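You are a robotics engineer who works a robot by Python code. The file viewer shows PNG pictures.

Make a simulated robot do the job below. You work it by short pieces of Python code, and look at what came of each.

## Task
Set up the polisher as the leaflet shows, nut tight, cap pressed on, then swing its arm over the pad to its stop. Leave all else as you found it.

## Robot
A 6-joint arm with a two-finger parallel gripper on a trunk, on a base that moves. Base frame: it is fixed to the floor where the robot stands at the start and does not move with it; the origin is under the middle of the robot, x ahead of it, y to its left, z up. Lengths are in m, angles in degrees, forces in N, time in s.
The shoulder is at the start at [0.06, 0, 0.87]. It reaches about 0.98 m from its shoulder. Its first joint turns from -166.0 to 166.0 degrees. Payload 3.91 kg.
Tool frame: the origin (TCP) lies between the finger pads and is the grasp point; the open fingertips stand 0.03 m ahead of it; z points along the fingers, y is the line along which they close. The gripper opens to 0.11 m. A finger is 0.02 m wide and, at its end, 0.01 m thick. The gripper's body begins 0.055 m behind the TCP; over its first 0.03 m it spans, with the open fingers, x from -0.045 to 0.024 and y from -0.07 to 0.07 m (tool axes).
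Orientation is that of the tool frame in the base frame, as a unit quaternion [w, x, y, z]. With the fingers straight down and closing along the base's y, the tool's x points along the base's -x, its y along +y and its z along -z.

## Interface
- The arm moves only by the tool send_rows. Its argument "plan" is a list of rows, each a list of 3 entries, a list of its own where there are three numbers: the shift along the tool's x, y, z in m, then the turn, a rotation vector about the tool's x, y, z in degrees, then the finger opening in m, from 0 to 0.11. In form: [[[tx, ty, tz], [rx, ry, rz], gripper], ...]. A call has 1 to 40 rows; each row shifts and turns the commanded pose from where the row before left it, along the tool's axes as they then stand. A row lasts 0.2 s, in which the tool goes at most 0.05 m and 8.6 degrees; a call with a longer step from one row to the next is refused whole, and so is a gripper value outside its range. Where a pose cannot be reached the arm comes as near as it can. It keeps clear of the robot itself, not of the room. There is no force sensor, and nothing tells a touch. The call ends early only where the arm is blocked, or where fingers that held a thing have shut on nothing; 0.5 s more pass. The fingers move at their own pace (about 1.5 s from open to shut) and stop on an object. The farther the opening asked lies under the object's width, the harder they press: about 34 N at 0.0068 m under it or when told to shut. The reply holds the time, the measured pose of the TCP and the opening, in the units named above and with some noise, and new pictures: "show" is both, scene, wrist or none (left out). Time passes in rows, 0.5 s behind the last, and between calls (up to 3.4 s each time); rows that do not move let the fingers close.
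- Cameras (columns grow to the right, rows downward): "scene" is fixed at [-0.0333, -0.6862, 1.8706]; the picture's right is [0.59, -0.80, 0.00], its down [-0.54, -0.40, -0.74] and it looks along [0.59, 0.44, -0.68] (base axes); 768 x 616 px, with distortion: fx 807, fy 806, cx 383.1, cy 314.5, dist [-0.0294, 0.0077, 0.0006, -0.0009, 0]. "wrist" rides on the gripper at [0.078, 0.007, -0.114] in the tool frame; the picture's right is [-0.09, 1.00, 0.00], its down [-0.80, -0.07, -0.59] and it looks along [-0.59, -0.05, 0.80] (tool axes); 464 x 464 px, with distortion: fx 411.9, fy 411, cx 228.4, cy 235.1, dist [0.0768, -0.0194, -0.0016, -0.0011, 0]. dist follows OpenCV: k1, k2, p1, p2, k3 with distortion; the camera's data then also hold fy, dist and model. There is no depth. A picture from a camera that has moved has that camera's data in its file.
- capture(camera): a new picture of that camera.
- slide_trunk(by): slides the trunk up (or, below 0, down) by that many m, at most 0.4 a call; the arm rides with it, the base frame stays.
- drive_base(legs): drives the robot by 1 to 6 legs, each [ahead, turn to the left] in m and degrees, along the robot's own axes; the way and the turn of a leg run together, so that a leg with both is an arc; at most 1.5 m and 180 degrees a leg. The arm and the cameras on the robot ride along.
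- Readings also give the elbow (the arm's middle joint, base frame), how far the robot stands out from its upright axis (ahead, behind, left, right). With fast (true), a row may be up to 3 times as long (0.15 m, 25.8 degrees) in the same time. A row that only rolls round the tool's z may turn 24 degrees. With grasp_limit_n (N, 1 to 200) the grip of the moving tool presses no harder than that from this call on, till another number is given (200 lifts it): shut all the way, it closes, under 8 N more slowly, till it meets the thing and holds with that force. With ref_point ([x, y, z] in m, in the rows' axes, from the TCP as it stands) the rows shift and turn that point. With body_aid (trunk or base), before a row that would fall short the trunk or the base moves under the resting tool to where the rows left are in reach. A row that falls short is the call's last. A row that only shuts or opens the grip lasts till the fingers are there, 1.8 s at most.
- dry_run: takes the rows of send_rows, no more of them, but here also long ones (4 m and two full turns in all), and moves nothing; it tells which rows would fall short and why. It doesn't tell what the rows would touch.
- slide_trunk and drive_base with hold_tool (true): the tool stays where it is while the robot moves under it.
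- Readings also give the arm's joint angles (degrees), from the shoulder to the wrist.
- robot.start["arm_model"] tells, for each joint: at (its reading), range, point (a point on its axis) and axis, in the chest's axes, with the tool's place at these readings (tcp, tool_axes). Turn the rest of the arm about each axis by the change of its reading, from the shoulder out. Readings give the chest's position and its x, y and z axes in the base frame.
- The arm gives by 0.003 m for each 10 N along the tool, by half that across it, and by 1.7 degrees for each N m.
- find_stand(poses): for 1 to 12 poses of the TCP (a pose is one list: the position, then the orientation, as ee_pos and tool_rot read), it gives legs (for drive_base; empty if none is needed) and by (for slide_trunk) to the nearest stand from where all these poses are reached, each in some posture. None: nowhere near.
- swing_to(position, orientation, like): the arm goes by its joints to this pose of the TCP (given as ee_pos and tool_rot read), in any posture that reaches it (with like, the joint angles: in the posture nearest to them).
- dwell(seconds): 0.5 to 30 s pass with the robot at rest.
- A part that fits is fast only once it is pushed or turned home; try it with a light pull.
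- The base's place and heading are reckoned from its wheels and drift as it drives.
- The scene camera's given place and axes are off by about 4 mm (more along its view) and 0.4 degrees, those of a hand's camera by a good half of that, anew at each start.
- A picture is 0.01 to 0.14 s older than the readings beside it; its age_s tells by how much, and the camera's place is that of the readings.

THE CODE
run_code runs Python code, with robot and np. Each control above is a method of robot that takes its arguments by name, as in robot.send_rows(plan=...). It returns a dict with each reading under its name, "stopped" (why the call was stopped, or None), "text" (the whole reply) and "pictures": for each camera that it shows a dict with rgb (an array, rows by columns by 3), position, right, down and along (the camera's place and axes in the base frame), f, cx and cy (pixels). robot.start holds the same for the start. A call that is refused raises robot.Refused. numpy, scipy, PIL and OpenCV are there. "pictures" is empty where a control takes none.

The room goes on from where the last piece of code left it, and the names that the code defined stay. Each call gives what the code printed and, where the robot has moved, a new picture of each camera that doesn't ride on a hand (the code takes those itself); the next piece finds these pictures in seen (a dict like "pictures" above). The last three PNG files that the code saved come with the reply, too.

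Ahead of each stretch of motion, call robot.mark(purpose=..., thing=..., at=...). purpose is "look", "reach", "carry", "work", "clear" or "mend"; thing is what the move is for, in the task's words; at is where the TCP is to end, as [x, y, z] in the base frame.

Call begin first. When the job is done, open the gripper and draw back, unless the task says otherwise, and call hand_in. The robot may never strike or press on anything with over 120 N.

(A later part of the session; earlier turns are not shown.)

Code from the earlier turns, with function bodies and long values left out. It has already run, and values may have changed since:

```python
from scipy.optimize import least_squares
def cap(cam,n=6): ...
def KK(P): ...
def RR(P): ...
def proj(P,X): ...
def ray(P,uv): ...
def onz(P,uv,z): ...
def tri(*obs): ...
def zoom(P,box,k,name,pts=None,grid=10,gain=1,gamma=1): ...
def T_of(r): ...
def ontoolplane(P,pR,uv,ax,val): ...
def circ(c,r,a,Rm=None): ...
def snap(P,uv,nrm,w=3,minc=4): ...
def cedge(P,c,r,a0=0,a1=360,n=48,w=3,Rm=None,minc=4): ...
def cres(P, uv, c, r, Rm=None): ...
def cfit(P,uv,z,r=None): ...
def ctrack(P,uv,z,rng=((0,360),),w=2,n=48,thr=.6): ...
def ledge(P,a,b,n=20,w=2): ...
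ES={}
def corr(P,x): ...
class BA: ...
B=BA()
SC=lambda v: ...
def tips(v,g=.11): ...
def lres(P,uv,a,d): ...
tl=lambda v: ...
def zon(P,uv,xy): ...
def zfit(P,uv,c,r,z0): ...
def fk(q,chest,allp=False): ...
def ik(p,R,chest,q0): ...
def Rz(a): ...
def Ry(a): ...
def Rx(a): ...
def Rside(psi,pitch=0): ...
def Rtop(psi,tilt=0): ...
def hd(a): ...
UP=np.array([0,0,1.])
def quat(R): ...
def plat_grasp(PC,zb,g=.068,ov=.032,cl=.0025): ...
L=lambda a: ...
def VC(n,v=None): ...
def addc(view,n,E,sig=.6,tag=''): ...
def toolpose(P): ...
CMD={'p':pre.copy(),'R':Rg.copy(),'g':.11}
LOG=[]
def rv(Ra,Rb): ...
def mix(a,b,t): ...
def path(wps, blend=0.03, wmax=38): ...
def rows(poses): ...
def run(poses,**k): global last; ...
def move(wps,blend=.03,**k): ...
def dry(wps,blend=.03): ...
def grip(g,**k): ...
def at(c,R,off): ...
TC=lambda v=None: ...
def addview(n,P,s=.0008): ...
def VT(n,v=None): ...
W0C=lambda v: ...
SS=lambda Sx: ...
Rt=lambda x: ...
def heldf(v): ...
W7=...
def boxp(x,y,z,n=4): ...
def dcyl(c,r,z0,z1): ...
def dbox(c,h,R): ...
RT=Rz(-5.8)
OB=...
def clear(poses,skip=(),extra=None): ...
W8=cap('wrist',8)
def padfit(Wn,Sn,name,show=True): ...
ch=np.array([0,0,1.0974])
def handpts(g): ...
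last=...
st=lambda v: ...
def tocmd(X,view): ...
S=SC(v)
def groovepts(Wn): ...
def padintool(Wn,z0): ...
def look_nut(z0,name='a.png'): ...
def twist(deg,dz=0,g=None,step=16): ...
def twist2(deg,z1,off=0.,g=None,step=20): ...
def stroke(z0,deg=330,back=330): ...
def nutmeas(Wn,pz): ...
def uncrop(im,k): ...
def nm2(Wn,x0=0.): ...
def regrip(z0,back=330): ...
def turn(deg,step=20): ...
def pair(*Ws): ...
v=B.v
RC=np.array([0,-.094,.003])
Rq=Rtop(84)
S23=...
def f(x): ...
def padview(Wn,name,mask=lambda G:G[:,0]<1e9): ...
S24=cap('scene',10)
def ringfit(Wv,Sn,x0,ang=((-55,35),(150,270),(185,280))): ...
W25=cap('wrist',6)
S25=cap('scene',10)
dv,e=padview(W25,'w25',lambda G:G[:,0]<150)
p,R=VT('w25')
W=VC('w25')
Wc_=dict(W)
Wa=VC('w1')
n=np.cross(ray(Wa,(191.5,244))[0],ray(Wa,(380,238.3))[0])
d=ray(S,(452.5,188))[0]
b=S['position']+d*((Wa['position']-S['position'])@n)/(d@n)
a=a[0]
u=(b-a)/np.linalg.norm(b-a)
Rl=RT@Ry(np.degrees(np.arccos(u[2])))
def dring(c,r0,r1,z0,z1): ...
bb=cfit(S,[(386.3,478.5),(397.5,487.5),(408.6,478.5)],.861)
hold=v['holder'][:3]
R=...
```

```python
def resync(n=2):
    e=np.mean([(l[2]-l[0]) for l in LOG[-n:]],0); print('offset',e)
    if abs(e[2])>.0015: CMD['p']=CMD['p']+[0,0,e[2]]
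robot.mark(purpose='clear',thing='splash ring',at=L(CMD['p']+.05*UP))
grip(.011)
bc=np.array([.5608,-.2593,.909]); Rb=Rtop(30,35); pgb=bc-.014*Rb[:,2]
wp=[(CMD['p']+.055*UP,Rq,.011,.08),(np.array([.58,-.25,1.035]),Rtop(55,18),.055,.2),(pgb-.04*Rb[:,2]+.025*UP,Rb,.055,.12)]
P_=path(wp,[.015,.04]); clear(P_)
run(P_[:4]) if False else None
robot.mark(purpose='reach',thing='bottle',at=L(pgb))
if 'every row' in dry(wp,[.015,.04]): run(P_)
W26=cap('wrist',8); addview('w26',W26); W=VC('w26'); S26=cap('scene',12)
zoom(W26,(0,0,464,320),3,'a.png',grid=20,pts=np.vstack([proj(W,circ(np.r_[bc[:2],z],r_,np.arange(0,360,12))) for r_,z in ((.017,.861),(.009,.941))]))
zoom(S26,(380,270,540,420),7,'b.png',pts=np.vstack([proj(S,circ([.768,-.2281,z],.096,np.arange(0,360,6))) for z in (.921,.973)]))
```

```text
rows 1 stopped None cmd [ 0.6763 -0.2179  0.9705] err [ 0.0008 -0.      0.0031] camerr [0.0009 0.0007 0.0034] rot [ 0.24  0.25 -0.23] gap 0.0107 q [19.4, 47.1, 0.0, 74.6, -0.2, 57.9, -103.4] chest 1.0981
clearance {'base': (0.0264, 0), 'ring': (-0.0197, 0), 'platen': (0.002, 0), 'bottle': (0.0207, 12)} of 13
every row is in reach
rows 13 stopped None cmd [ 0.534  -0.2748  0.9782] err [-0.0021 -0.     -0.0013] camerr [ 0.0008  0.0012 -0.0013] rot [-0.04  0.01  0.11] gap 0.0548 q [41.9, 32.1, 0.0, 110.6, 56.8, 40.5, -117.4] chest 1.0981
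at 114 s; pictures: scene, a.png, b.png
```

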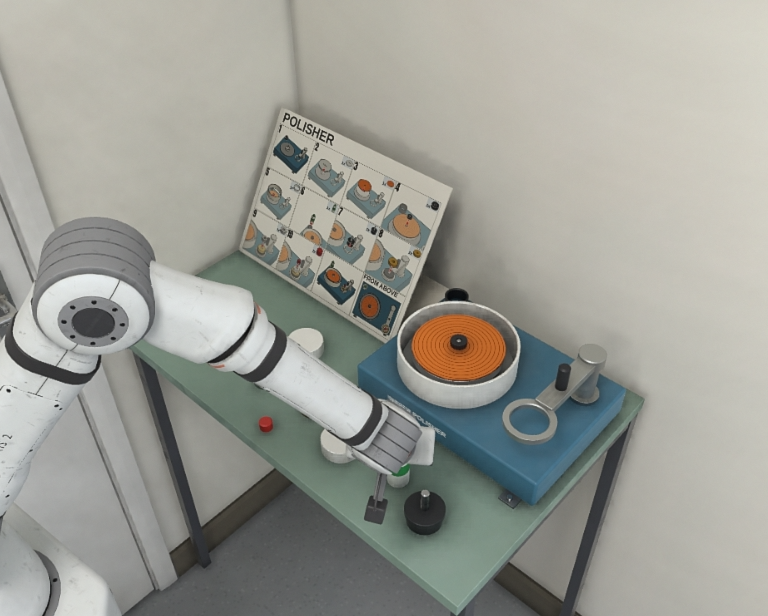

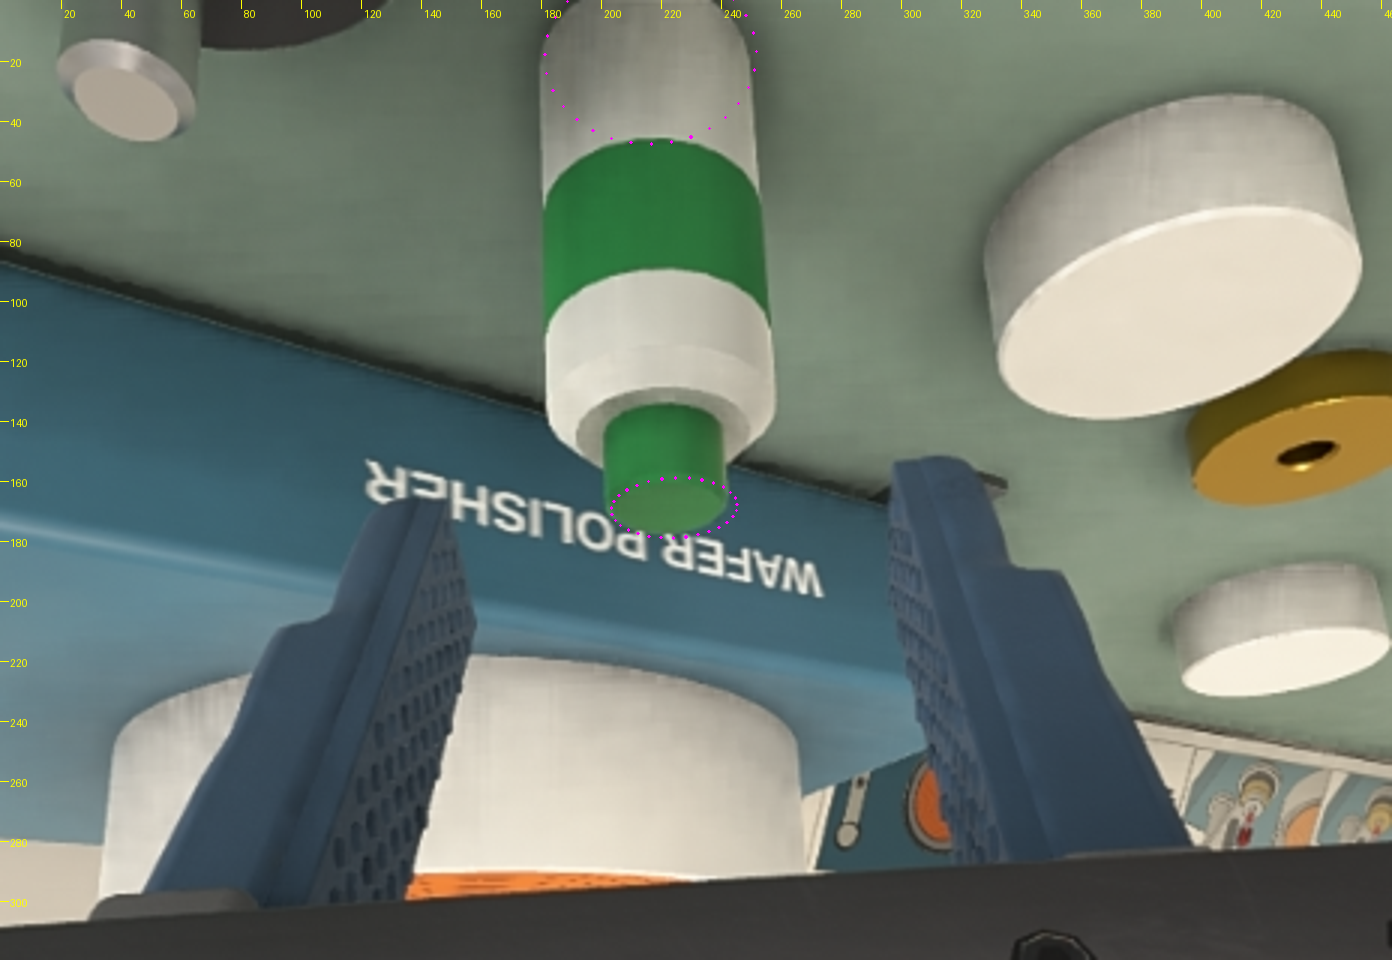

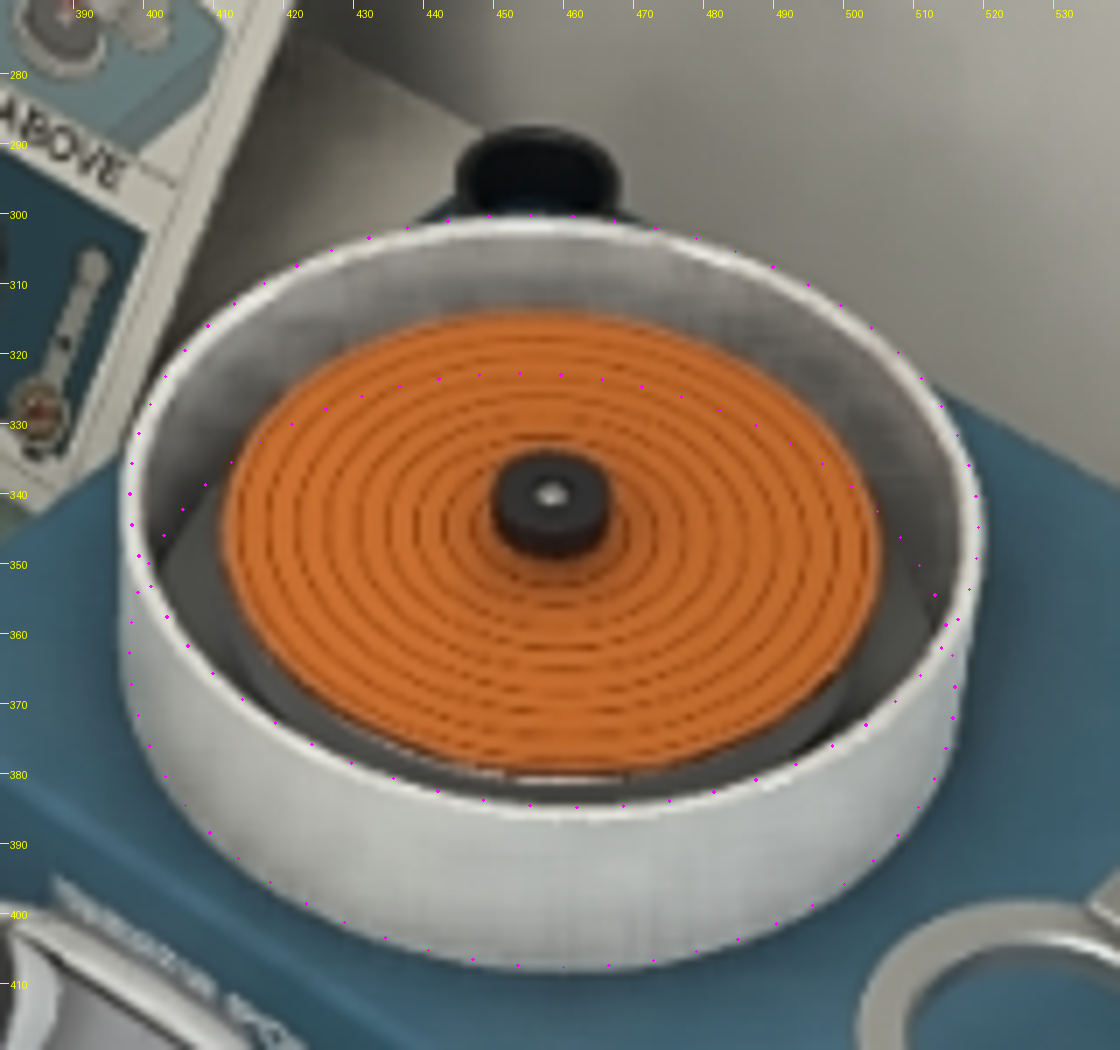

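```python
bt=tri((S,(397.7,446)),(VC('w8'),(318,260.5)),(W,(221.3,168)));print(bt, 'post top',tri((S,(425,492.7)),(W,(41.7,33.5))))
p,R=VT('w26'); bt_t=R.T@(onz(W,(221.3,168),.941)-p); print(bt_t)
pgb=tocmd(bc,'w26')-.014*Rb[:,2]; pgb=pgb+Rb[:,1]*(bt_t[1]-(pgb-CMD['p'])@Rb[:,1]); print(pgb)
wp=[(pgb,Rb,.055,.07)]; res=clear(path(wp))
move(wp); grip(0.)
W27=cap('wrist',6); addview('w27',W27)
GP=np.array([0,0,.014]); Rh_=Rtop(22,35); hv=np.r_[hold[:2]+[-.0008,-.001],.969+.045]
bpts=np.vstack([circ(GP+Rb.T@(z*UP),.017,np.arange(0,360,30),Rb.T) for z in (-.048,-.02,.02)])
wp=[(pgb+[.005,0,.135],Rb,0,.14),(at([.76,-.2,1.055],Rtop(25,35),GP),Rtop(25,35),0,.22),(at(hv+.04*UP,Rh_,GP),Rh_,0,.15),(at(hv,Rh_,GP),Rh_,0,.06)]
res=clear(path(wp,[.04,.05,.015]),skip=('bottle','table'),extra=bpts)
if last['finger_gap']>.025 and min(x[0] for x in res.values())>.008 and 'every row' in dry(wp,[.04,.05,.015]):
    robot.mark(purpose='carry',thing='bottle',at=L(at(hv-.045*UP,Rh_,GP)))
    move(wp,[.04,.05,.015])
    W28=cap('wrist',8); addview('w28',W28); W=VC('w28'); S28=cap('scene',10); p,R=VT('w28')
    zoom(W28,(0,0,464,320),3,'a.png',grid=20,gamma=.7,pts=np.vstack([proj(W,circ(hold,.0205,np.arange(0,360,12))),proj(W,p+bpts[:12]@R.T)]))
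    zoom(S28,(380,220,540,370),7,'b.png')
```

```text
(array([ 0.5608, -0.26  ,  0.9407]), [0.0004, 0.0006, 0.0007]) post top (array([ 0.5246, -0.3328,  0.9296]), [0.0008, 0.0008])
[-0.0026 -0.0018  0.0457]
[ 0.5537 -0.2655  0.9218]
clearance {'bottle': (0.0095, 5), 'cpost': (0.0274, 5)} of 6
rows 6 stopped None cmd [ 0.5537 -0.2655  0.9218] err [-0.0004 -0.0008 -0.0008] camerr [-0.0005  0.0015  0.001 ] rot [-0.06  0.11  0.03] gap 0.0548 q [39.6, 39.2, 0.0, 109.1, 64.0, 36.6, -124.3] chest 1.0981
rows 1 stopped None cmd [ 0.5537 -0.2655  0.9218] err [-0.0002 -0.0009 -0.0009] camerr [-0.0002  0.0014  0.0009] rot [-0.07  0.13  0.07] gap 0.0329 q [39.6, 39.2, 0.0, 109.1, 64.0, 36.6, -124.2] chest 1.0981
clearance {'ring': (0.0281, 6), 'holder': (0.025, 17)} of 18
every row is in reach
rows 18 stopped None cmd [ 0.8815 -0.151   1.0255] err [-0.      0.0005 -0.0018] camerr [ 0.002   0.0001 -0.0009] rot [-0.07  0.13 -0.02] gap 0.033 q [15.3, 62.3, 0.0, 42.4, 27.0, 49.6, -50.4] chest 1.0971
at 121 s; pictures: scene, a.png, b.png
```

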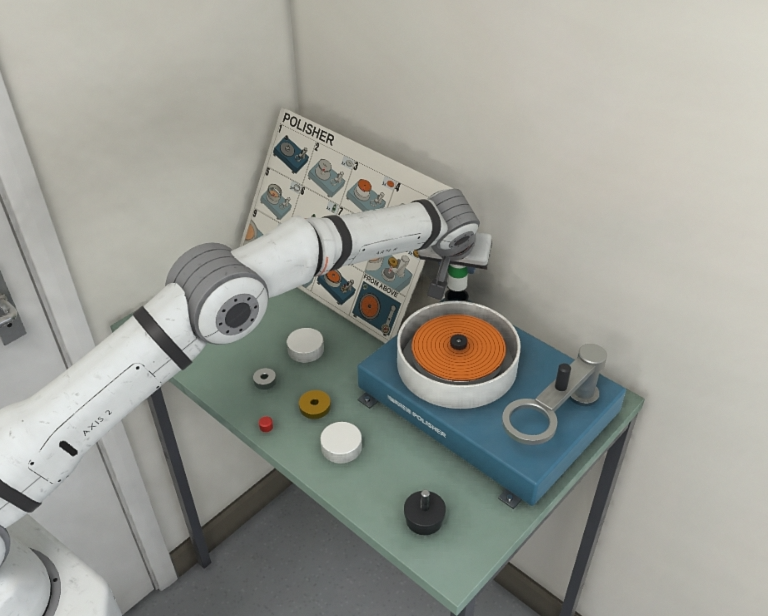

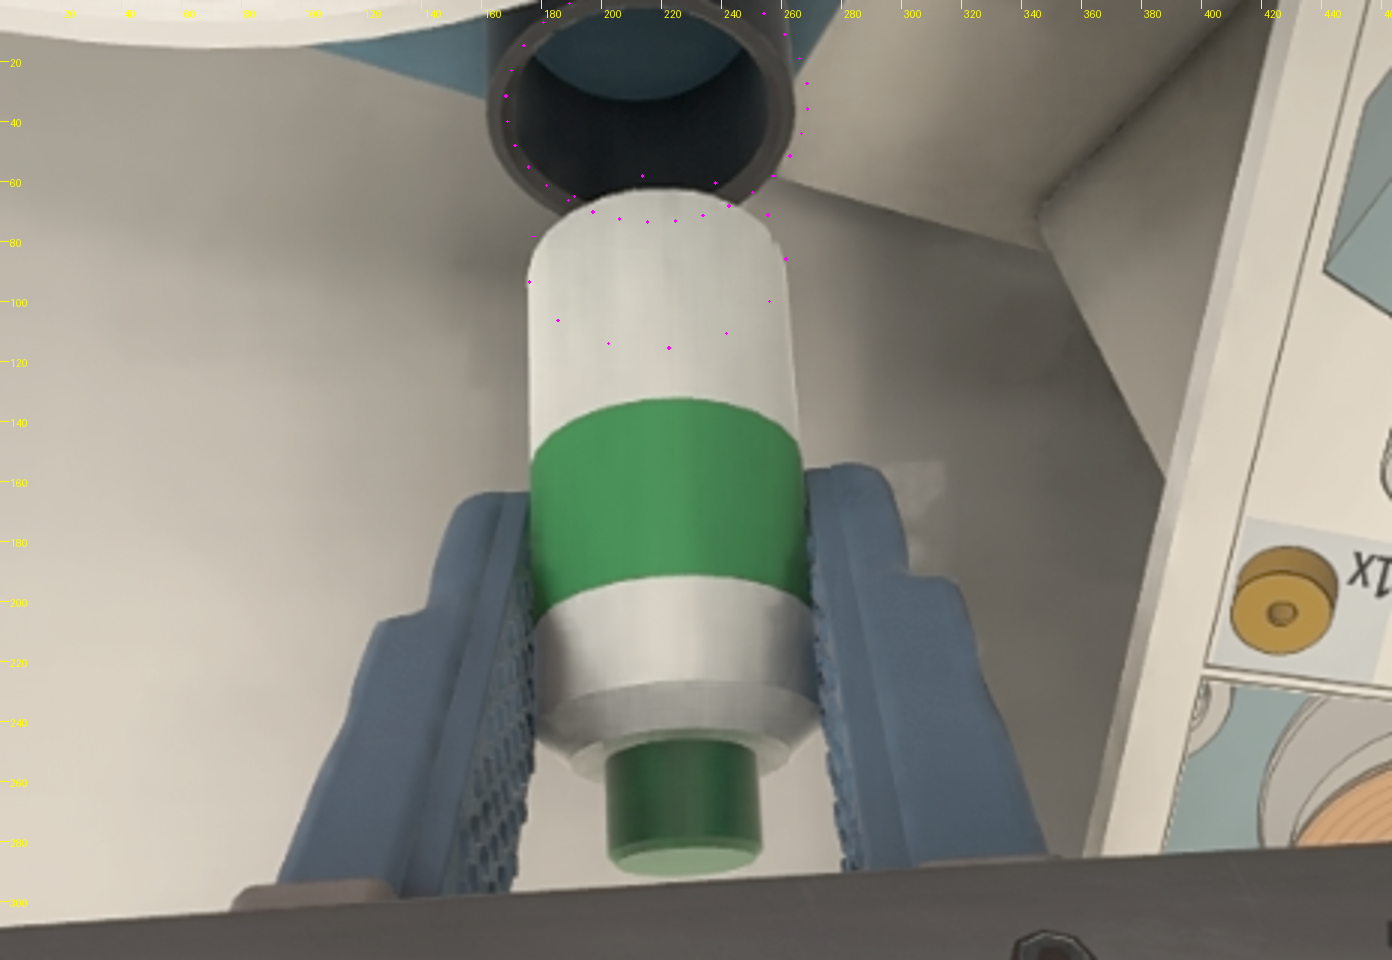

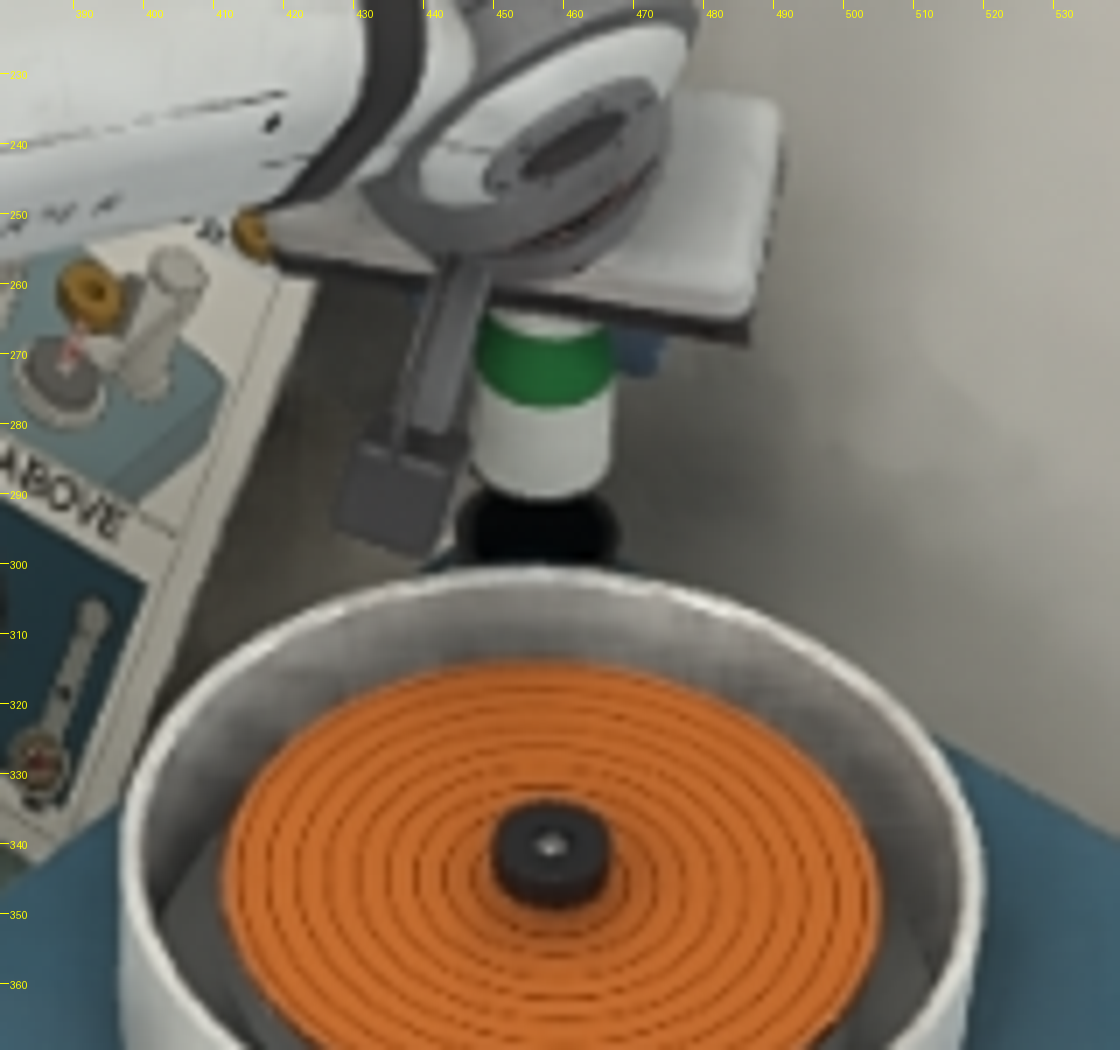

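```python
Eo,c,rr=ctrack(W,[(161.7,38),(170,59),(185,71),(246,68),(259,55),(264.5,33)],.9407,((-65,-12),(60,110)),n=120);print('outer',c,rr)
Ei,c,rr=ctrack(W,[(171,38),(180,15),(213,2.5),(246,12),(255.5,35),(246,57),(183,60)],.939,((70,335),),n=60);print('inner',c,rr)
Ef,c,rr=ctrack(W,[(177,19),(195,30),(212,33),(232,29),(248,17)],.9205,((-25,70),),n=100);print('floor',c,rr)
del B.terms['s_ring']; del B.terms['w13_ring']; B.v.pop('ring')
addc('w28','holder',Eo)
def tang(P,uv,c,r):
    d=ray(P,uv)[:,:2];d/=np.linalg.norm(d,axis=1)[:,None];o=np.array(c[:2])-P['position'][:2];return (abs(d[:,0]*o[1]-d[:,1]*o[0])-r)/np.linalg.norm(np.array(c[:3])-P['position'])*P['f']
e8=snap(W8,[(277,33.3),(279.5,69.7)],np.tile([0,1.],(2,1)),2); t8=snap(W8,[(281.7,45),(282,55)],np.tile([1.,0],(2,1)),2)
B.terms['w8_holder']=lambda v:np.r_[tang(VC('w8',v),e8,v['holder'],v['holder'][3]),cres(VC('w8',v),t8,v['holder'][:3],v['holder'][3])]/.4
B.var('bt',bt[0]); B.terms['bt']=lambda v:np.r_[proj(SC(v),v['bt'])-(397.7,446),proj(VC('w8',v),v['bt'])-(317,260.5),proj(VC('w26',v),v['bt'])-(221.3,168),proj(VC('w27',v),v['bt'])-(228,286.5)]/.8
B.solve(show=False); v=B.v; S=SC(v); W=VC('w28'); p,R=VT('w28')
for k in ('w','s','hub','holder','bt','e_w28','e_w27'): print(k,v[k])
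p7,R7=VT('w27'); bt_t=R7.T@(v['bt']-p7); print('bottle top in tool',bt_t,'now',p+R@bt_t,'bottom',p+R@R7.T@(np.r_[v['bt'][:2],.861]-p7))
print('image shift',np.abs(W27['rgb'][150:280,200:250].astype(float)-W28['rgb'][150:280,200:250]).mean(),snap(W27,[(224,132),(226,191.5)],np.tile([0,1.],(2,1)),4),snap(W28,[(224,132),(226,191.5)],np.tile([0,1.],(2,1)),4))
es=snap(W28,[(175.5,100),(175.7,115),(176,130),(176.3,143),(262.3,100),(263.3,115),(264.5,130)],np.tile([1.,0],(7,1)),2,2)
for r_ in (.0168,.017): print(r_,least_squares(lambda x:tang(W,es,np.r_[x,.98],r_),[.889,-.148],x_scale=.001).x)
print('floor at',[cfit(W,Ef,z)[:2] for z in (.9205,)],'outer',cfit(W,Eo,v['holder'][2])[:2],'inner',cfit(W,Ei,v['holder'][2]-.0015)[:2])
```

```text
outer [ 0.892  -0.1486  0.9407] 0.02116025001162953
inner [ 0.8927 -0.1484  0.939 ] 0.017681349769456175
floor [ 0.8902 -0.1492  0.9205] 0.017826706363663774
w [ 0.0023 -0.001   0.0009 -0.0016  0.0054  0.0009]
s [ 0.0012 -0.0013 -0.0014  0.0004  0.009  -0.0042]
hub [ 0.7684 -0.2286  0.9436  0.026 ]
holder [ 0.8887 -0.1488  0.942   0.0207]
bt [ 0.5614 -0.2599  0.9407]
e_w28 [ 0.0006 -0.0013 -0.0002 -0.0005 -0.0003 -0.0001]
e_w27 [-0.0003 -0.0011  0.0001 -0.0004  0.0001 -0.    ]
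bottle top in tool [-0.0186 -0.0001 -0.0104] now [ 0.8914 -0.1469  1.0426] bottom [ 0.8914 -0.147   0.9628]
image shift 7.0477948717948715 [[224.  132.1]
 [226.  191.5]] [[224.  132.1]
 [226.  191.5]]
0.0168 [ 0.8896 -0.1475]
0.017 [ 0.8911 -0.147 ]
floor at [(array([ 0.8884, -0.1489,  0.9205]), np.float64(0.01765584104410388))] outer (array([ 0.8886, -0.1488,  0.942 ]), np.float64(0.020722978679011437)) inner (array([ 0.8891, -0.1487,  0.9405]), np.float64(0.017307703405327005))
at 121 s; pictures: none, as the robot has not moved
```

```python
pa_=CMD['p']+[-.0025,-.0018,0]
move([(pa_-.012*UP,Rh_,0,.03),(pa_-.027*UP,Rh_,0,.02)],.004)
e=LOG[-1][2]-LOG[-1][0]
if e[2]<.001:
    move([(pa_-.043*UP,Rh_,0,.025)])
W29=cap('wrist',8); addview('w29',W29); W=VC('w29'); p,R=VT('w29'); print('bottom',p+R@R7.T@(np.r_[v['bt'][:2],.861]-p7))
zoom(W29,(0,0,464,320),3,'a.png',grid=20,gamma=.7,pts=np.vstack([proj(W,circ(v['holder'][:3],.0207,np.arange(0,360,12)))]))
```

```text
rows 7 stopped None cmd [ 0.879  -0.1528  0.9985] err [-0.0007  0.0003  0.0022] camerr [0.0028 0.0025 0.0003] rot [ 0.12 -0.17 -0.27] gap 0.033 q [15.4, 62.8, 0.0, 45.4, 28.7, 46.2, -53.0] chest 1.0972
bottom [ 0.891  -0.1471  0.9383]
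at 122 s; pictures: scene, a.png
```

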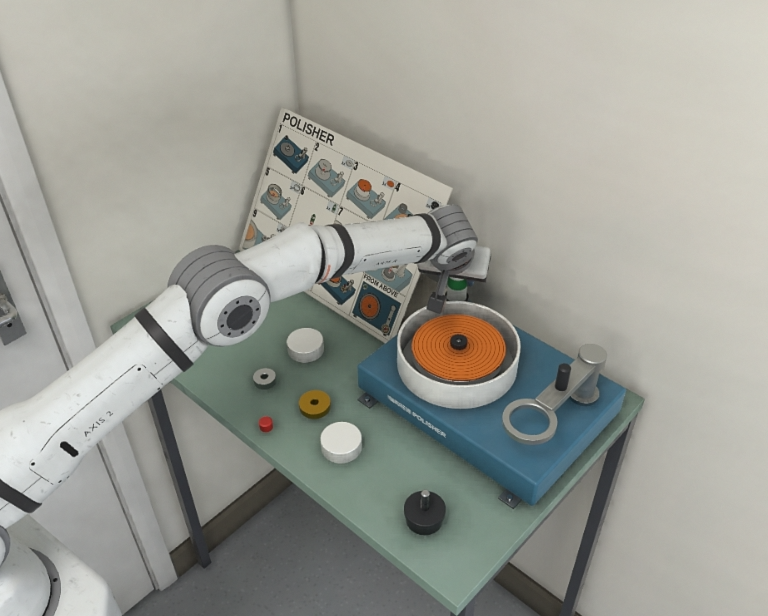

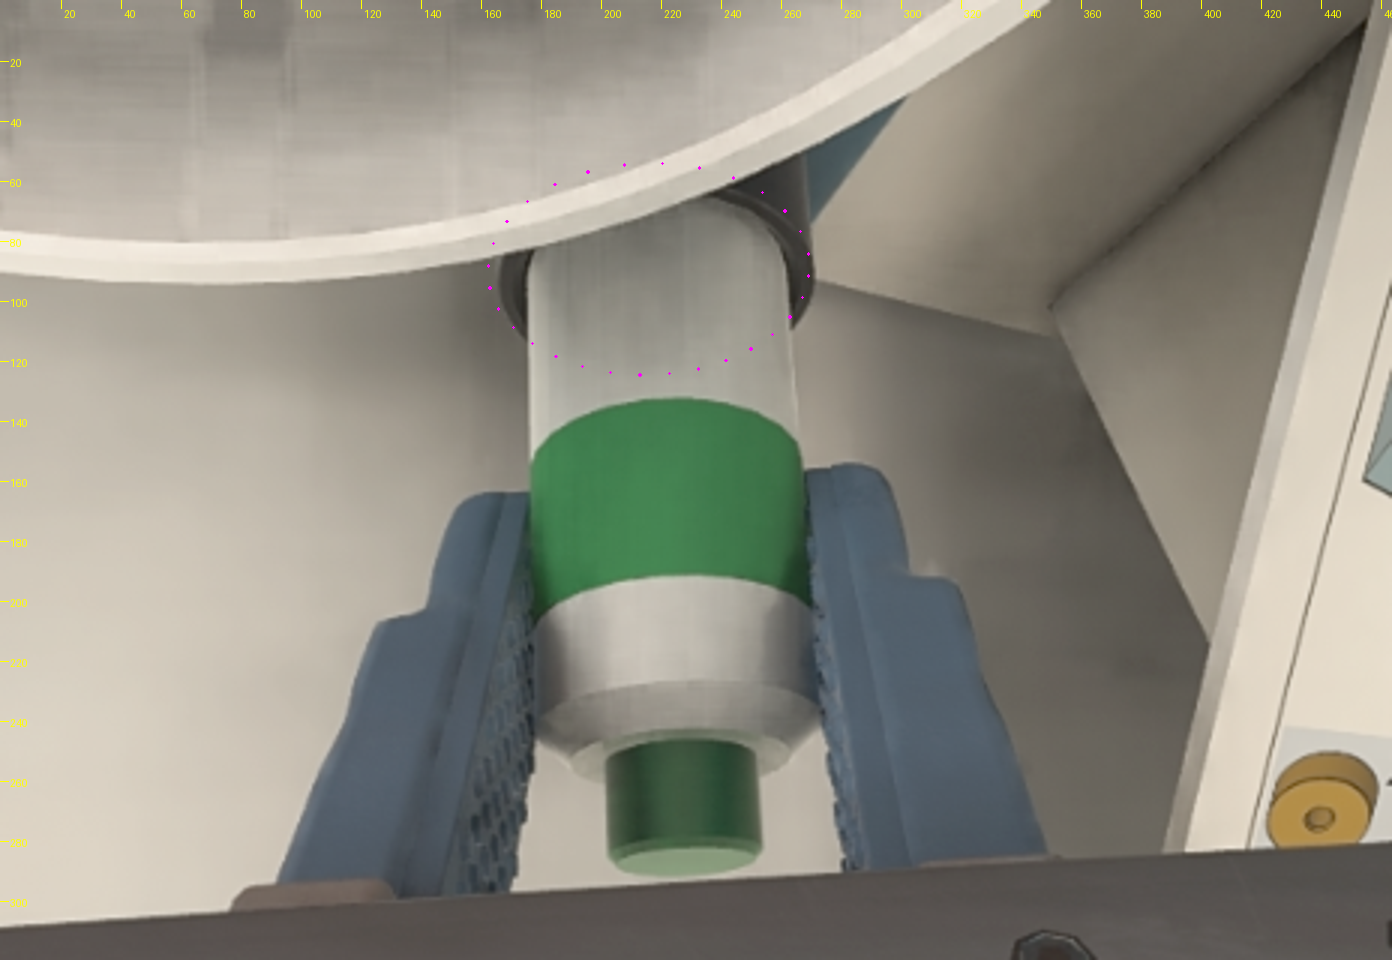

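```python
hc=v['holder'][:3]
x=hc+[.001,.0015,0]
for w in (3,1.5):
    E=np.vstack([cedge(W,x,.0207,-78,-40,14,w),cedge(W,x,.0207,85,120,14,w)])
    o=least_squares(lambda x:cres(W,E,x,.0207),x,x_scale=.001,loss='soft_l1',f_scale=.3);x=o.x
print('holder in this view',x,np.std(o.fun),'bottle',p+R@R7.T@(np.r_[v['bt'][:2],.861]-p7))
# splash ring top as a second reference, seen in both views
Wp=VC('w28')
ea=snap(Wp,[(10,11.5),(40,14.5),(70,15.7),(100,15),(130,12),(155,8),(180,2.5)],np.tile([0,1.],(7,1)),3)
eb=snap(W,[(10,91),(40,93.3),(70,93.8),(100,93),(130,90),(160,85),(250,58),(280,44),(310,27),(335,10)],np.tile([0,1.],(10,1)),3)
for Wx,e in ((Wp,ea),(W,eb)): print(np.linalg.norm(onz(Wx,e,.9725)[:,:2]-[.7684,-.2286],axis=1))
zoom(W29,(150,40,290,140),10,'a.png',gamma=.6,pts=E)
```

```text
holder in this view [ 0.8908 -0.1471  0.9415] 0.31897185805257805 bottle [ 0.891  -0.1471  0.9383]
[0.0961 0.0962 0.0963 0.0965 0.0966 0.0968]
[0.0972 0.0974 0.0976 0.0978 0.098  0.0982 0.0985 0.0985 0.0984 0.0985]
at 122 s; pictures: a.png
```

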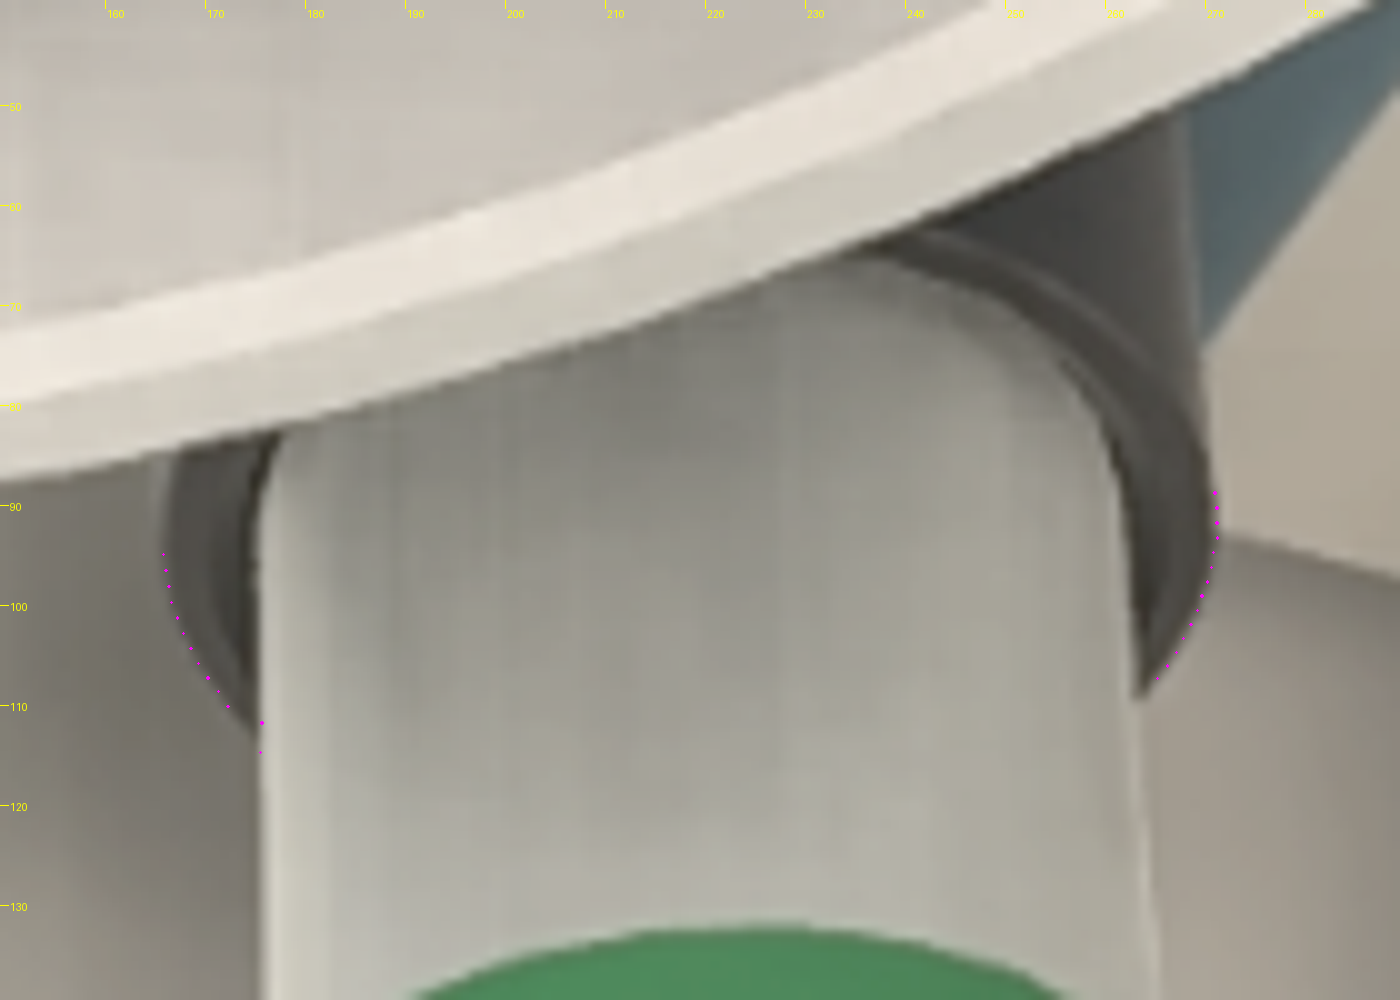

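```python
move([(pa_-.032*UP,Rh_,0,.015)])
e=LOG[-1][2]-LOG[-1][0]
if e[2]<.0035:
    move([(pa_-.0445*UP,Rh_,0,.025)])
W30=cap('wrist',8); addview('w30',W30); W=VC('w30'); p,R=VT('w30'); print('bottom',p+R@R7.T@(np.r_[v['bt'][:2],.861]-p7))
zoom(W30,(0,0,464,320),3,'a.png',grid=20,gamma=.7,pts=np.vstack([proj(W,circ(v['holder'][:3],.0207,np.arange(0,360,12)))]))
```

```text
rows 3 stopped None cmd [ 0.879  -0.1528  0.9935] err [ 0.001   0.0007 -0.0002] camerr [ 0.0026  0.0011 -0.0004] rot [ 0.16 -0.15 -0.16] gap 0.033 q [15.4, 63.1, 0.0, 45.8, 29.1, 45.6, -53.4] chest 1.0971
rows 4 stopped None cmd [ 0.879  -0.1528  0.981 ] err [ 0.0004 -0.0004 -0.0013] camerr [ 0.0018  0.0018 -0.0003] rot [ 0.08 -0.08 -0.18] gap 0.033 q [15.4, 63.9, 0.0, 46.2, 29.6, 44.7, -54.1] chest 1.0971
bottom [ 0.8898 -0.1477  0.9202]
at 124 s; pictures: scene, a.png
```

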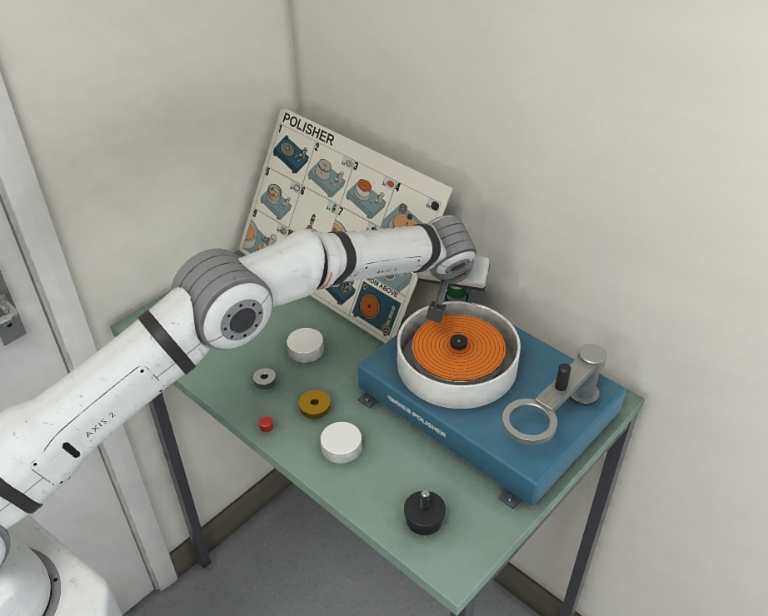

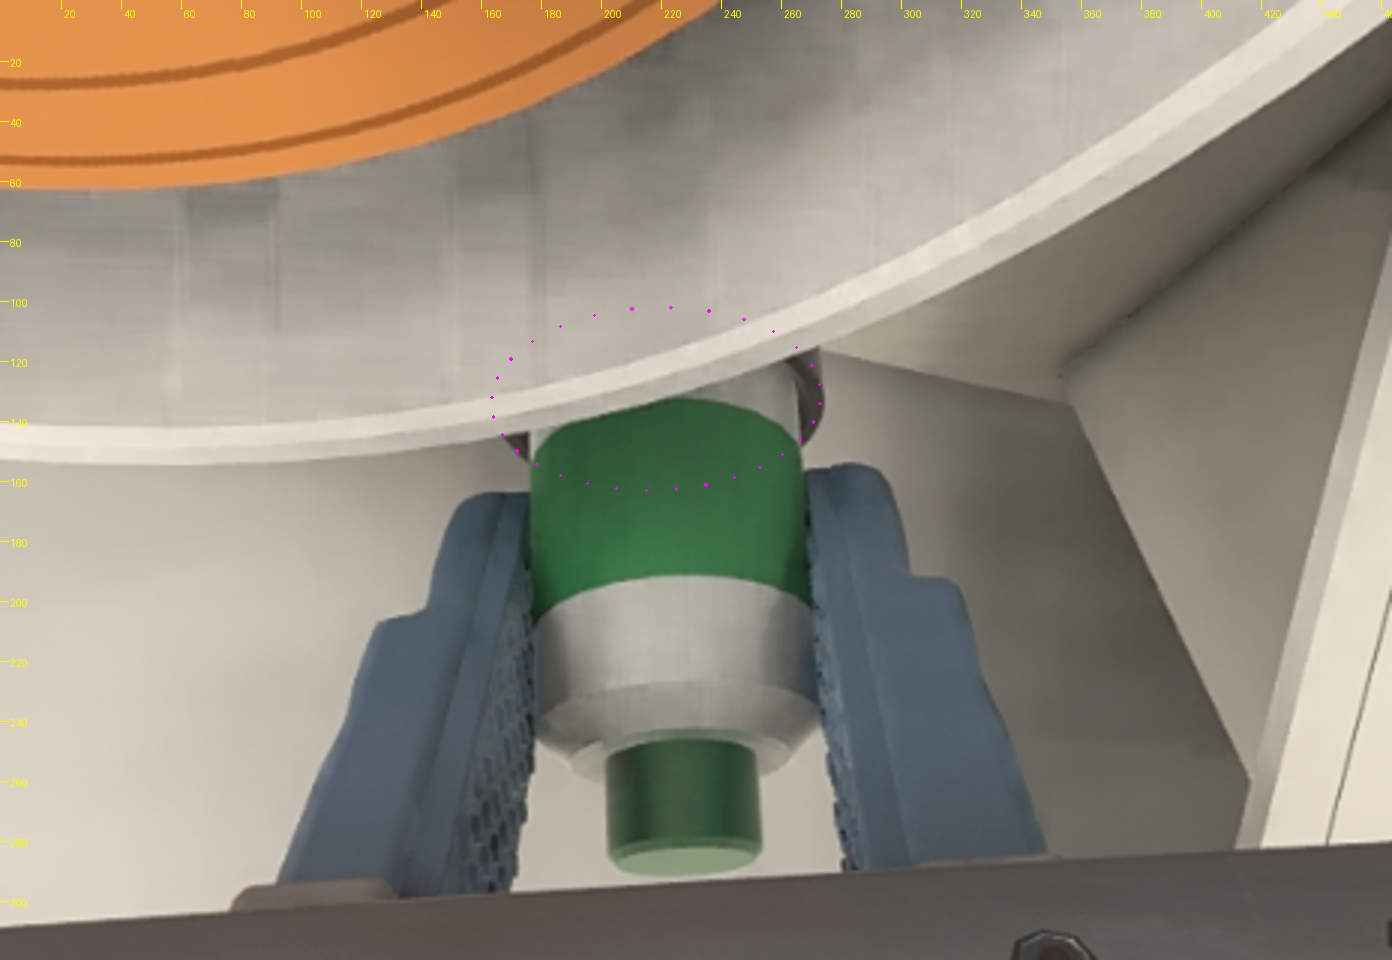

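```python
move([(CMD['p']-.002*UP,Rh_,0,.015)])
robot.mark(purpose='clear',thing='bottle',at=L(CMD['p']+.07*UP))
grip(.046)
r=robot.slide_trunk(by=.07); last=r; print(r['stopped'],r['ee_pos'],r['chest position'],CMD['p']+.07*UP)
CMD['p']=CMD['p']+.07*UP
OB['bottle']=dcyl(v['holder'],.017,.92,1.001)
cb=cfit(S,[(406,520),(424,534.5),(441.8,520)],.861); pt_=tri((S,(425,492.7)),(VC('w26'),(41.7,33.5)));print(cb[:2],pt_)
cc=np.array([.5257,-.3332,0]); Rc=Rtop(-30)
robot.mark(purpose='reach',thing='carrier',at=L(cc+.925*UP))
wp=[(np.array([.72,-.23,1.075]),Rtop(-3,18),.046,.22),(cc+[.015,.008,1.04],Rc,.036,.22),(cc+.985*UP,Rc,.036,.1)]
res=clear(path(wp,[.06,.035]))
if 'every row' in dry(wp,[.06,.035]) and min([x[0] for x in res.values()]+[1])>.008: move(wp,[.06,.035])
W31=cap('wrist',8); addview('w31',W31); W=VC('w31'); S31=cap('scene',10)
zoom(W31,(0,0,464,320),3,'a.png',grid=20,gamma=.7,pts=np.vstack([proj(W,circ(cc+z*UP,r_,np.arange(0,360,12))) for r_,z in ((.03,.891),(.006,.928))]))
zoom(S31,(380,220,540,370),7,'b.png',pts=proj(S,circ(np.r_[v['holder'][:2],1.0002],.0085,np.arange(0,360,30))))
```

```text
rows 2 stopped None cmd [ 0.879  -0.1528  0.979 ] err [ 0.0005 -0.0006  0.0006] camerr [0.0018 0.0017 0.0016] rot [-0.05 -0.1  -0.13] gap 0.033 q [15.5, 64.1, 0.0, 45.8, 29.7, 44.9, -54.1] chest 1.0972
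rows 1 stopped None cmd [ 0.879  -0.1528  0.979 ] err [-0.0003  0.0006 -0.0011] camerr [-0.0003  0.0015 -0.0012] rot [-0.13 -0.21 -0.1 ] gap 0.046 q [15.5, 63.9, 0.0, 46.5, 30.0, 44.5, -54.5] chest 1.097
None [0.8783, -0.1523, 1.0466] [-0.0005, 0.0001, 1.1692] [ 0.879  -0.1528  1.049 ]
(array([ 0.5265, -0.3324,  0.861 ]), np.float64(0.026044347918876436)) (array([ 0.5258, -0.3324,  0.9286]), [0.001, 0.001])
clearance {'bottle': (0.0256, 0), 'leaflet': (0.0296, 0), 'prop': (0.0297, 0)} of 13
every row is in reach
rows 13 stopped None cmd [ 0.5257 -0.3332  0.985 ] err [-0.0004  0.0003 -0.0009] camerr [ 0.0001  0.0001 -0.0024] rot [ 0.   -0.13 -0.3 ] gap 0.0361 q [35.6, 42.1, 0.0, 96.1, 0.0, 41.7, -5.9] chest 1.1691
at 130 s; pictures: scene, a.png, b.png
```

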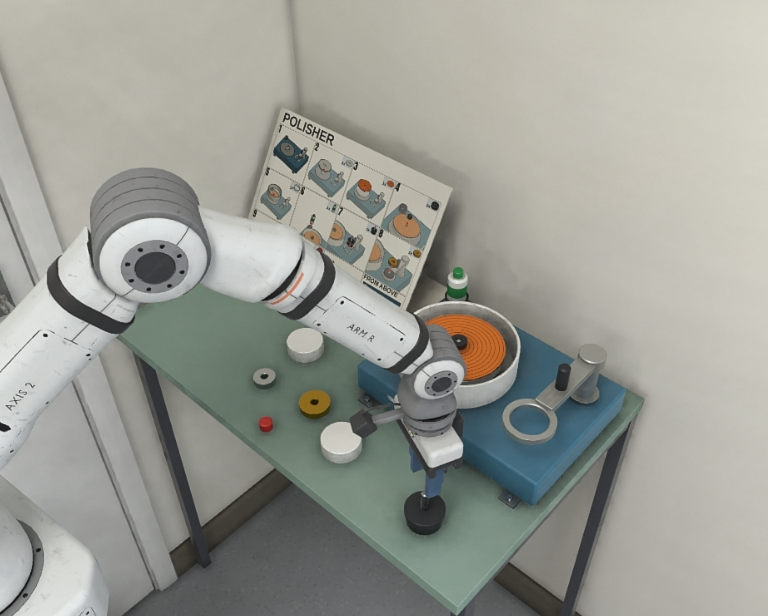

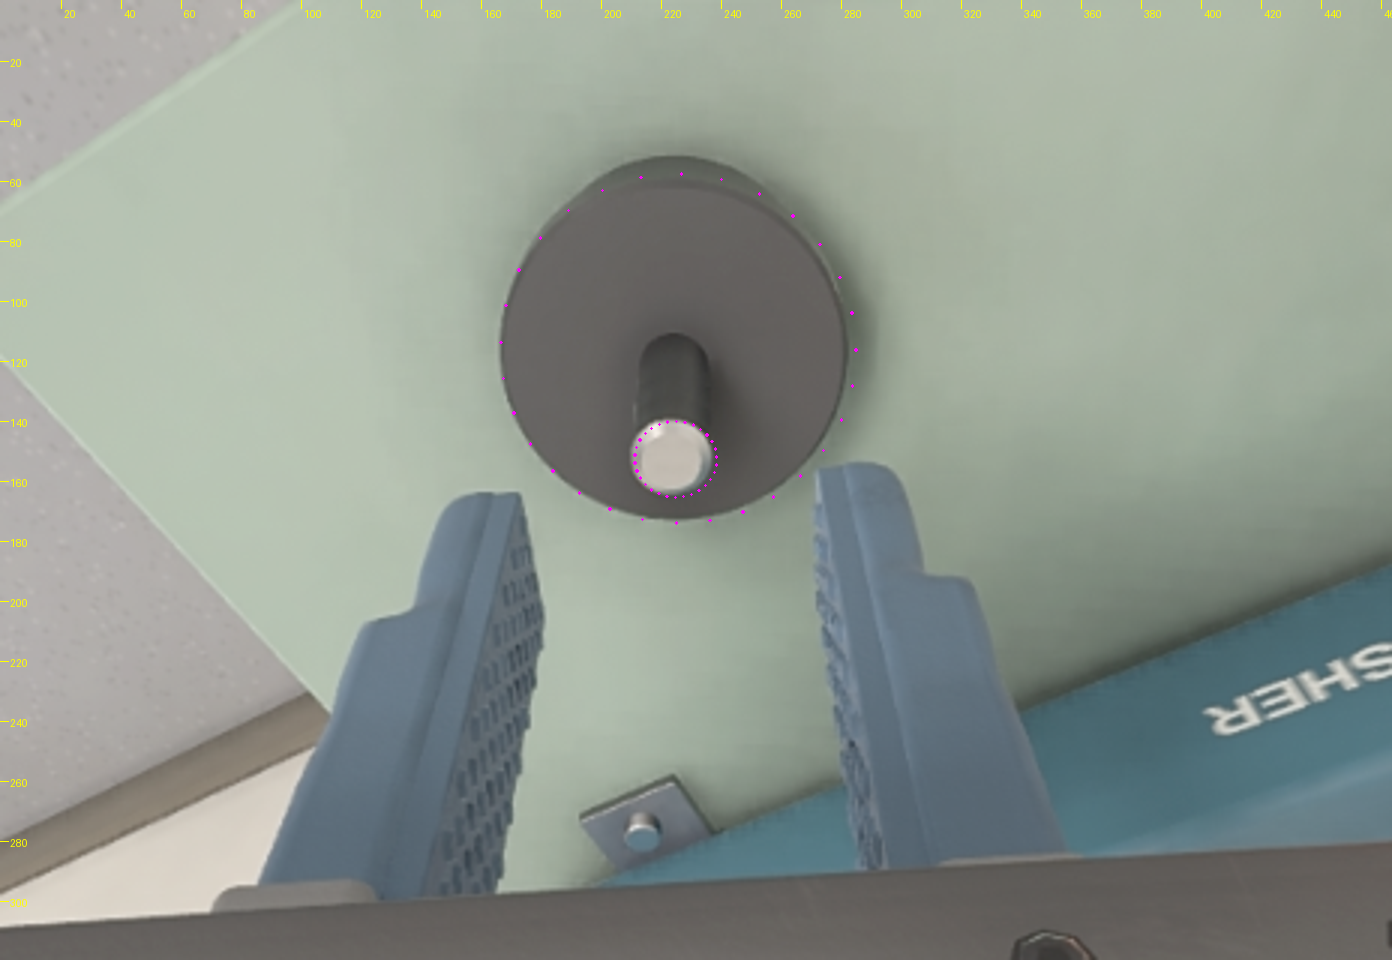

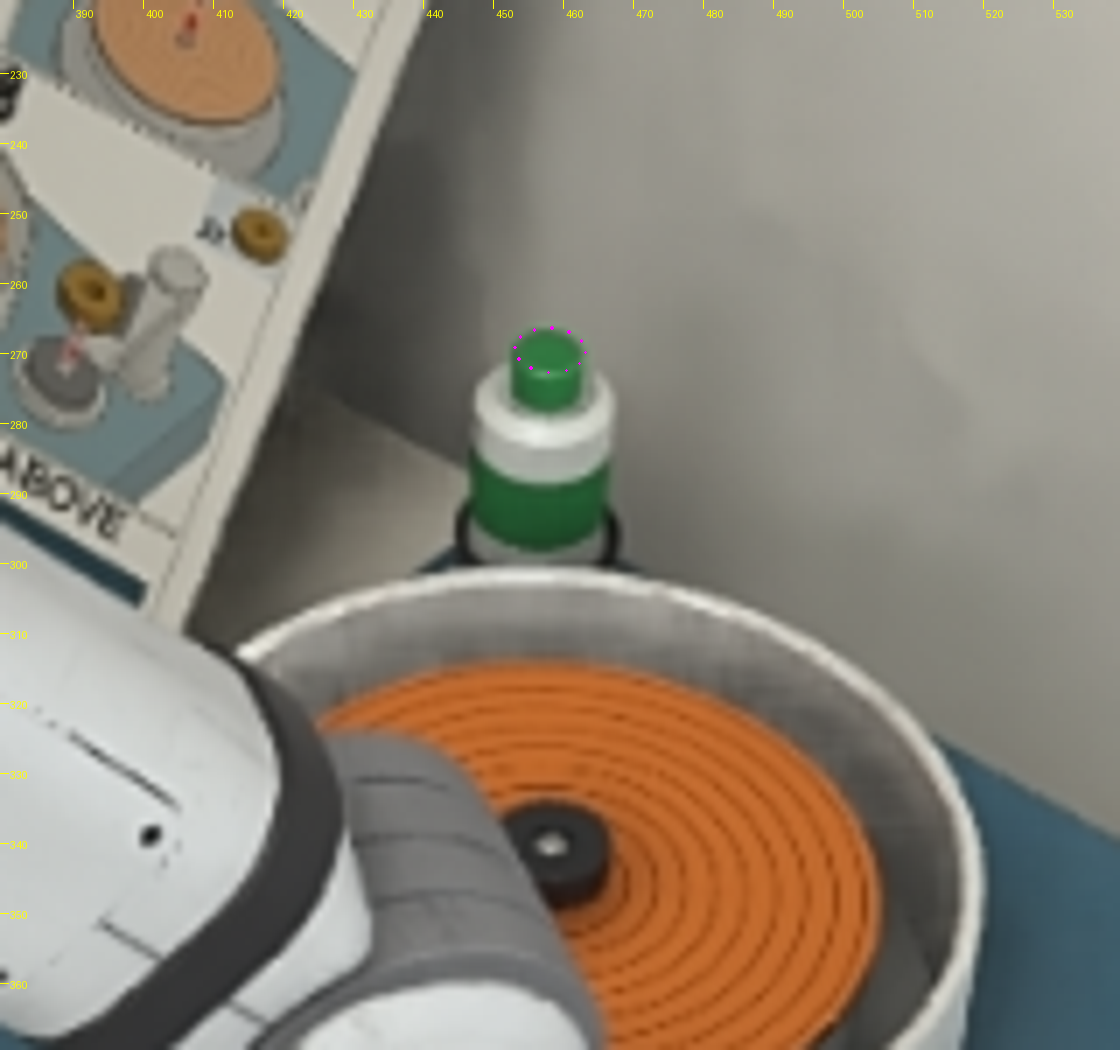

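```python
Ec,c,rr=ctrack(W,[(166,115),(224,172.5),(282,115),(224,61.5)],.891,((-120,60),),n=60);print(c,rr,tri((S,(425,492.7)),(VC('w26'),(41.7,33.5)),(W,(223.2,152.3))))
B.var('carrier',np.r_[c,rr]); addc('w31','carrier',Ec); B.var('post',[.9286])
B.terms['s_carrier']=lambda v:cres(SC(v),ES['carrier'],v['carrier'][:3],v['carrier'][3])/.5
po=lambda v:np.r_[v['carrier'][:2],v['post']]
B.terms['post']=lambda v:np.r_[proj(SC(v),po(v))-(425,492.5),proj(VC('w26',v),po(v))-(41.7,33.5),proj(VC('w31',v),po(v))-(223.2,152.3)]/.5
B.solve(show=False); v=B.v; S=SC(v); W=VC('w31')
print(v['carrier'],v['post'],v['e_w31'],'bottom',zfit(W,(224,51.3),v['carrier'],.0255,.86),VT('w31')[0])
pgc=tocmd(np.r_[v['carrier'][:2],v['carrier'][2]+.036],'w31'); print(pgc)
move([(pgc,Rc,.026,.07)]); grip(0.)
W32=cap('wrist',6); addview('w32',W32)
ah=np.array([.669,-.4085,1.098])
cpts=np.vstack([circ([0,0,z],r_,np.arange(0,360,20)) for r_,z in ((.03,.036),(.026,.066))])
OB['armring']=dcyl([.67,-.408],.04,.99,1.005); OB['knob']=dcyl([.748,-.417],.009,1,1.047)
wp=[(pgc+[.012,-.006,.18],Rc,0,.16),(ah,Rc,0,.14)]
res=clear(path(wp,.06),skip=('carrier','cpost','table'),extra=cpts)
if last['finger_gap']>.008 and 'every row' in dry(wp,.06):
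    robot.mark(purpose='carry',thing='carrier',at=L(ah-.055*UP))
    move(wp,.06)
    W33=cap('wrist',8); addview('w33',W33); W=VC('w33'); S33=cap('scene',10)
    zoom(W33,(0,0,464,320),3,'a.png',grid=20,gamma=.8); zoom(S33,(470,310,630,460),7,'b.png')
```

```text
[ 0.5252 -0.3338  0.891 ] 0.029468525101196106 (array([ 0.5246, -0.3328,  0.9299]), [0.001, 0.0013, 0.0004])
[ 0.5254 -0.3327  0.8923  0.0294] [0.9292] [ 0.0008  0.0002 -0.0002 -0.0001 -0.0005 -0.0002] bottom 0.8618 [ 0.5263 -0.3324  0.9828]
[ 0.5248 -0.3336  0.9305]
rows 6 stopped None cmd [ 0.5248 -0.3336  0.9305] err [-0.0006 -0.0014 -0.0005] camerr [ 0.0004  0.001  -0.0016] rot [-0.09 -0.09 -0.35] gap 0.0257 q [35.7, 47.7, 0.0, 96.0, 0.0, 36.2, -6.0] chest 1.1691
rows 1 stopped None cmd [ 0.5248 -0.3336  0.9305] err [-0.0003 -0.0016 -0.0008] camerr [ 0.0007  0.0007 -0.0018] rot [-0.09 -0.09 -0.35] gap 0.0111 q [35.7, 47.7, 0.0, 95.9, 0.0, 36.2, -6.0] chest 1.1691
clearance {'arm': (0.023, 11), 'armring': (0.027, 11)} of 12
every row is in reach
rows 12 stopped None cmd [ 0.669  -0.4085  1.098 ] err [ 0.0009 -0.001  -0.0007] camerr [ 0.0012  0.0003 -0.0008] rot [-0.11 -0.1  -0.2 ] gap 0.0111 q [33.8, 59.2, 0.0, 42.5, 0.0, 78.2, -4.1] chest 1.1691
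at 135 s; pictures: scene, a.png, b.png
```

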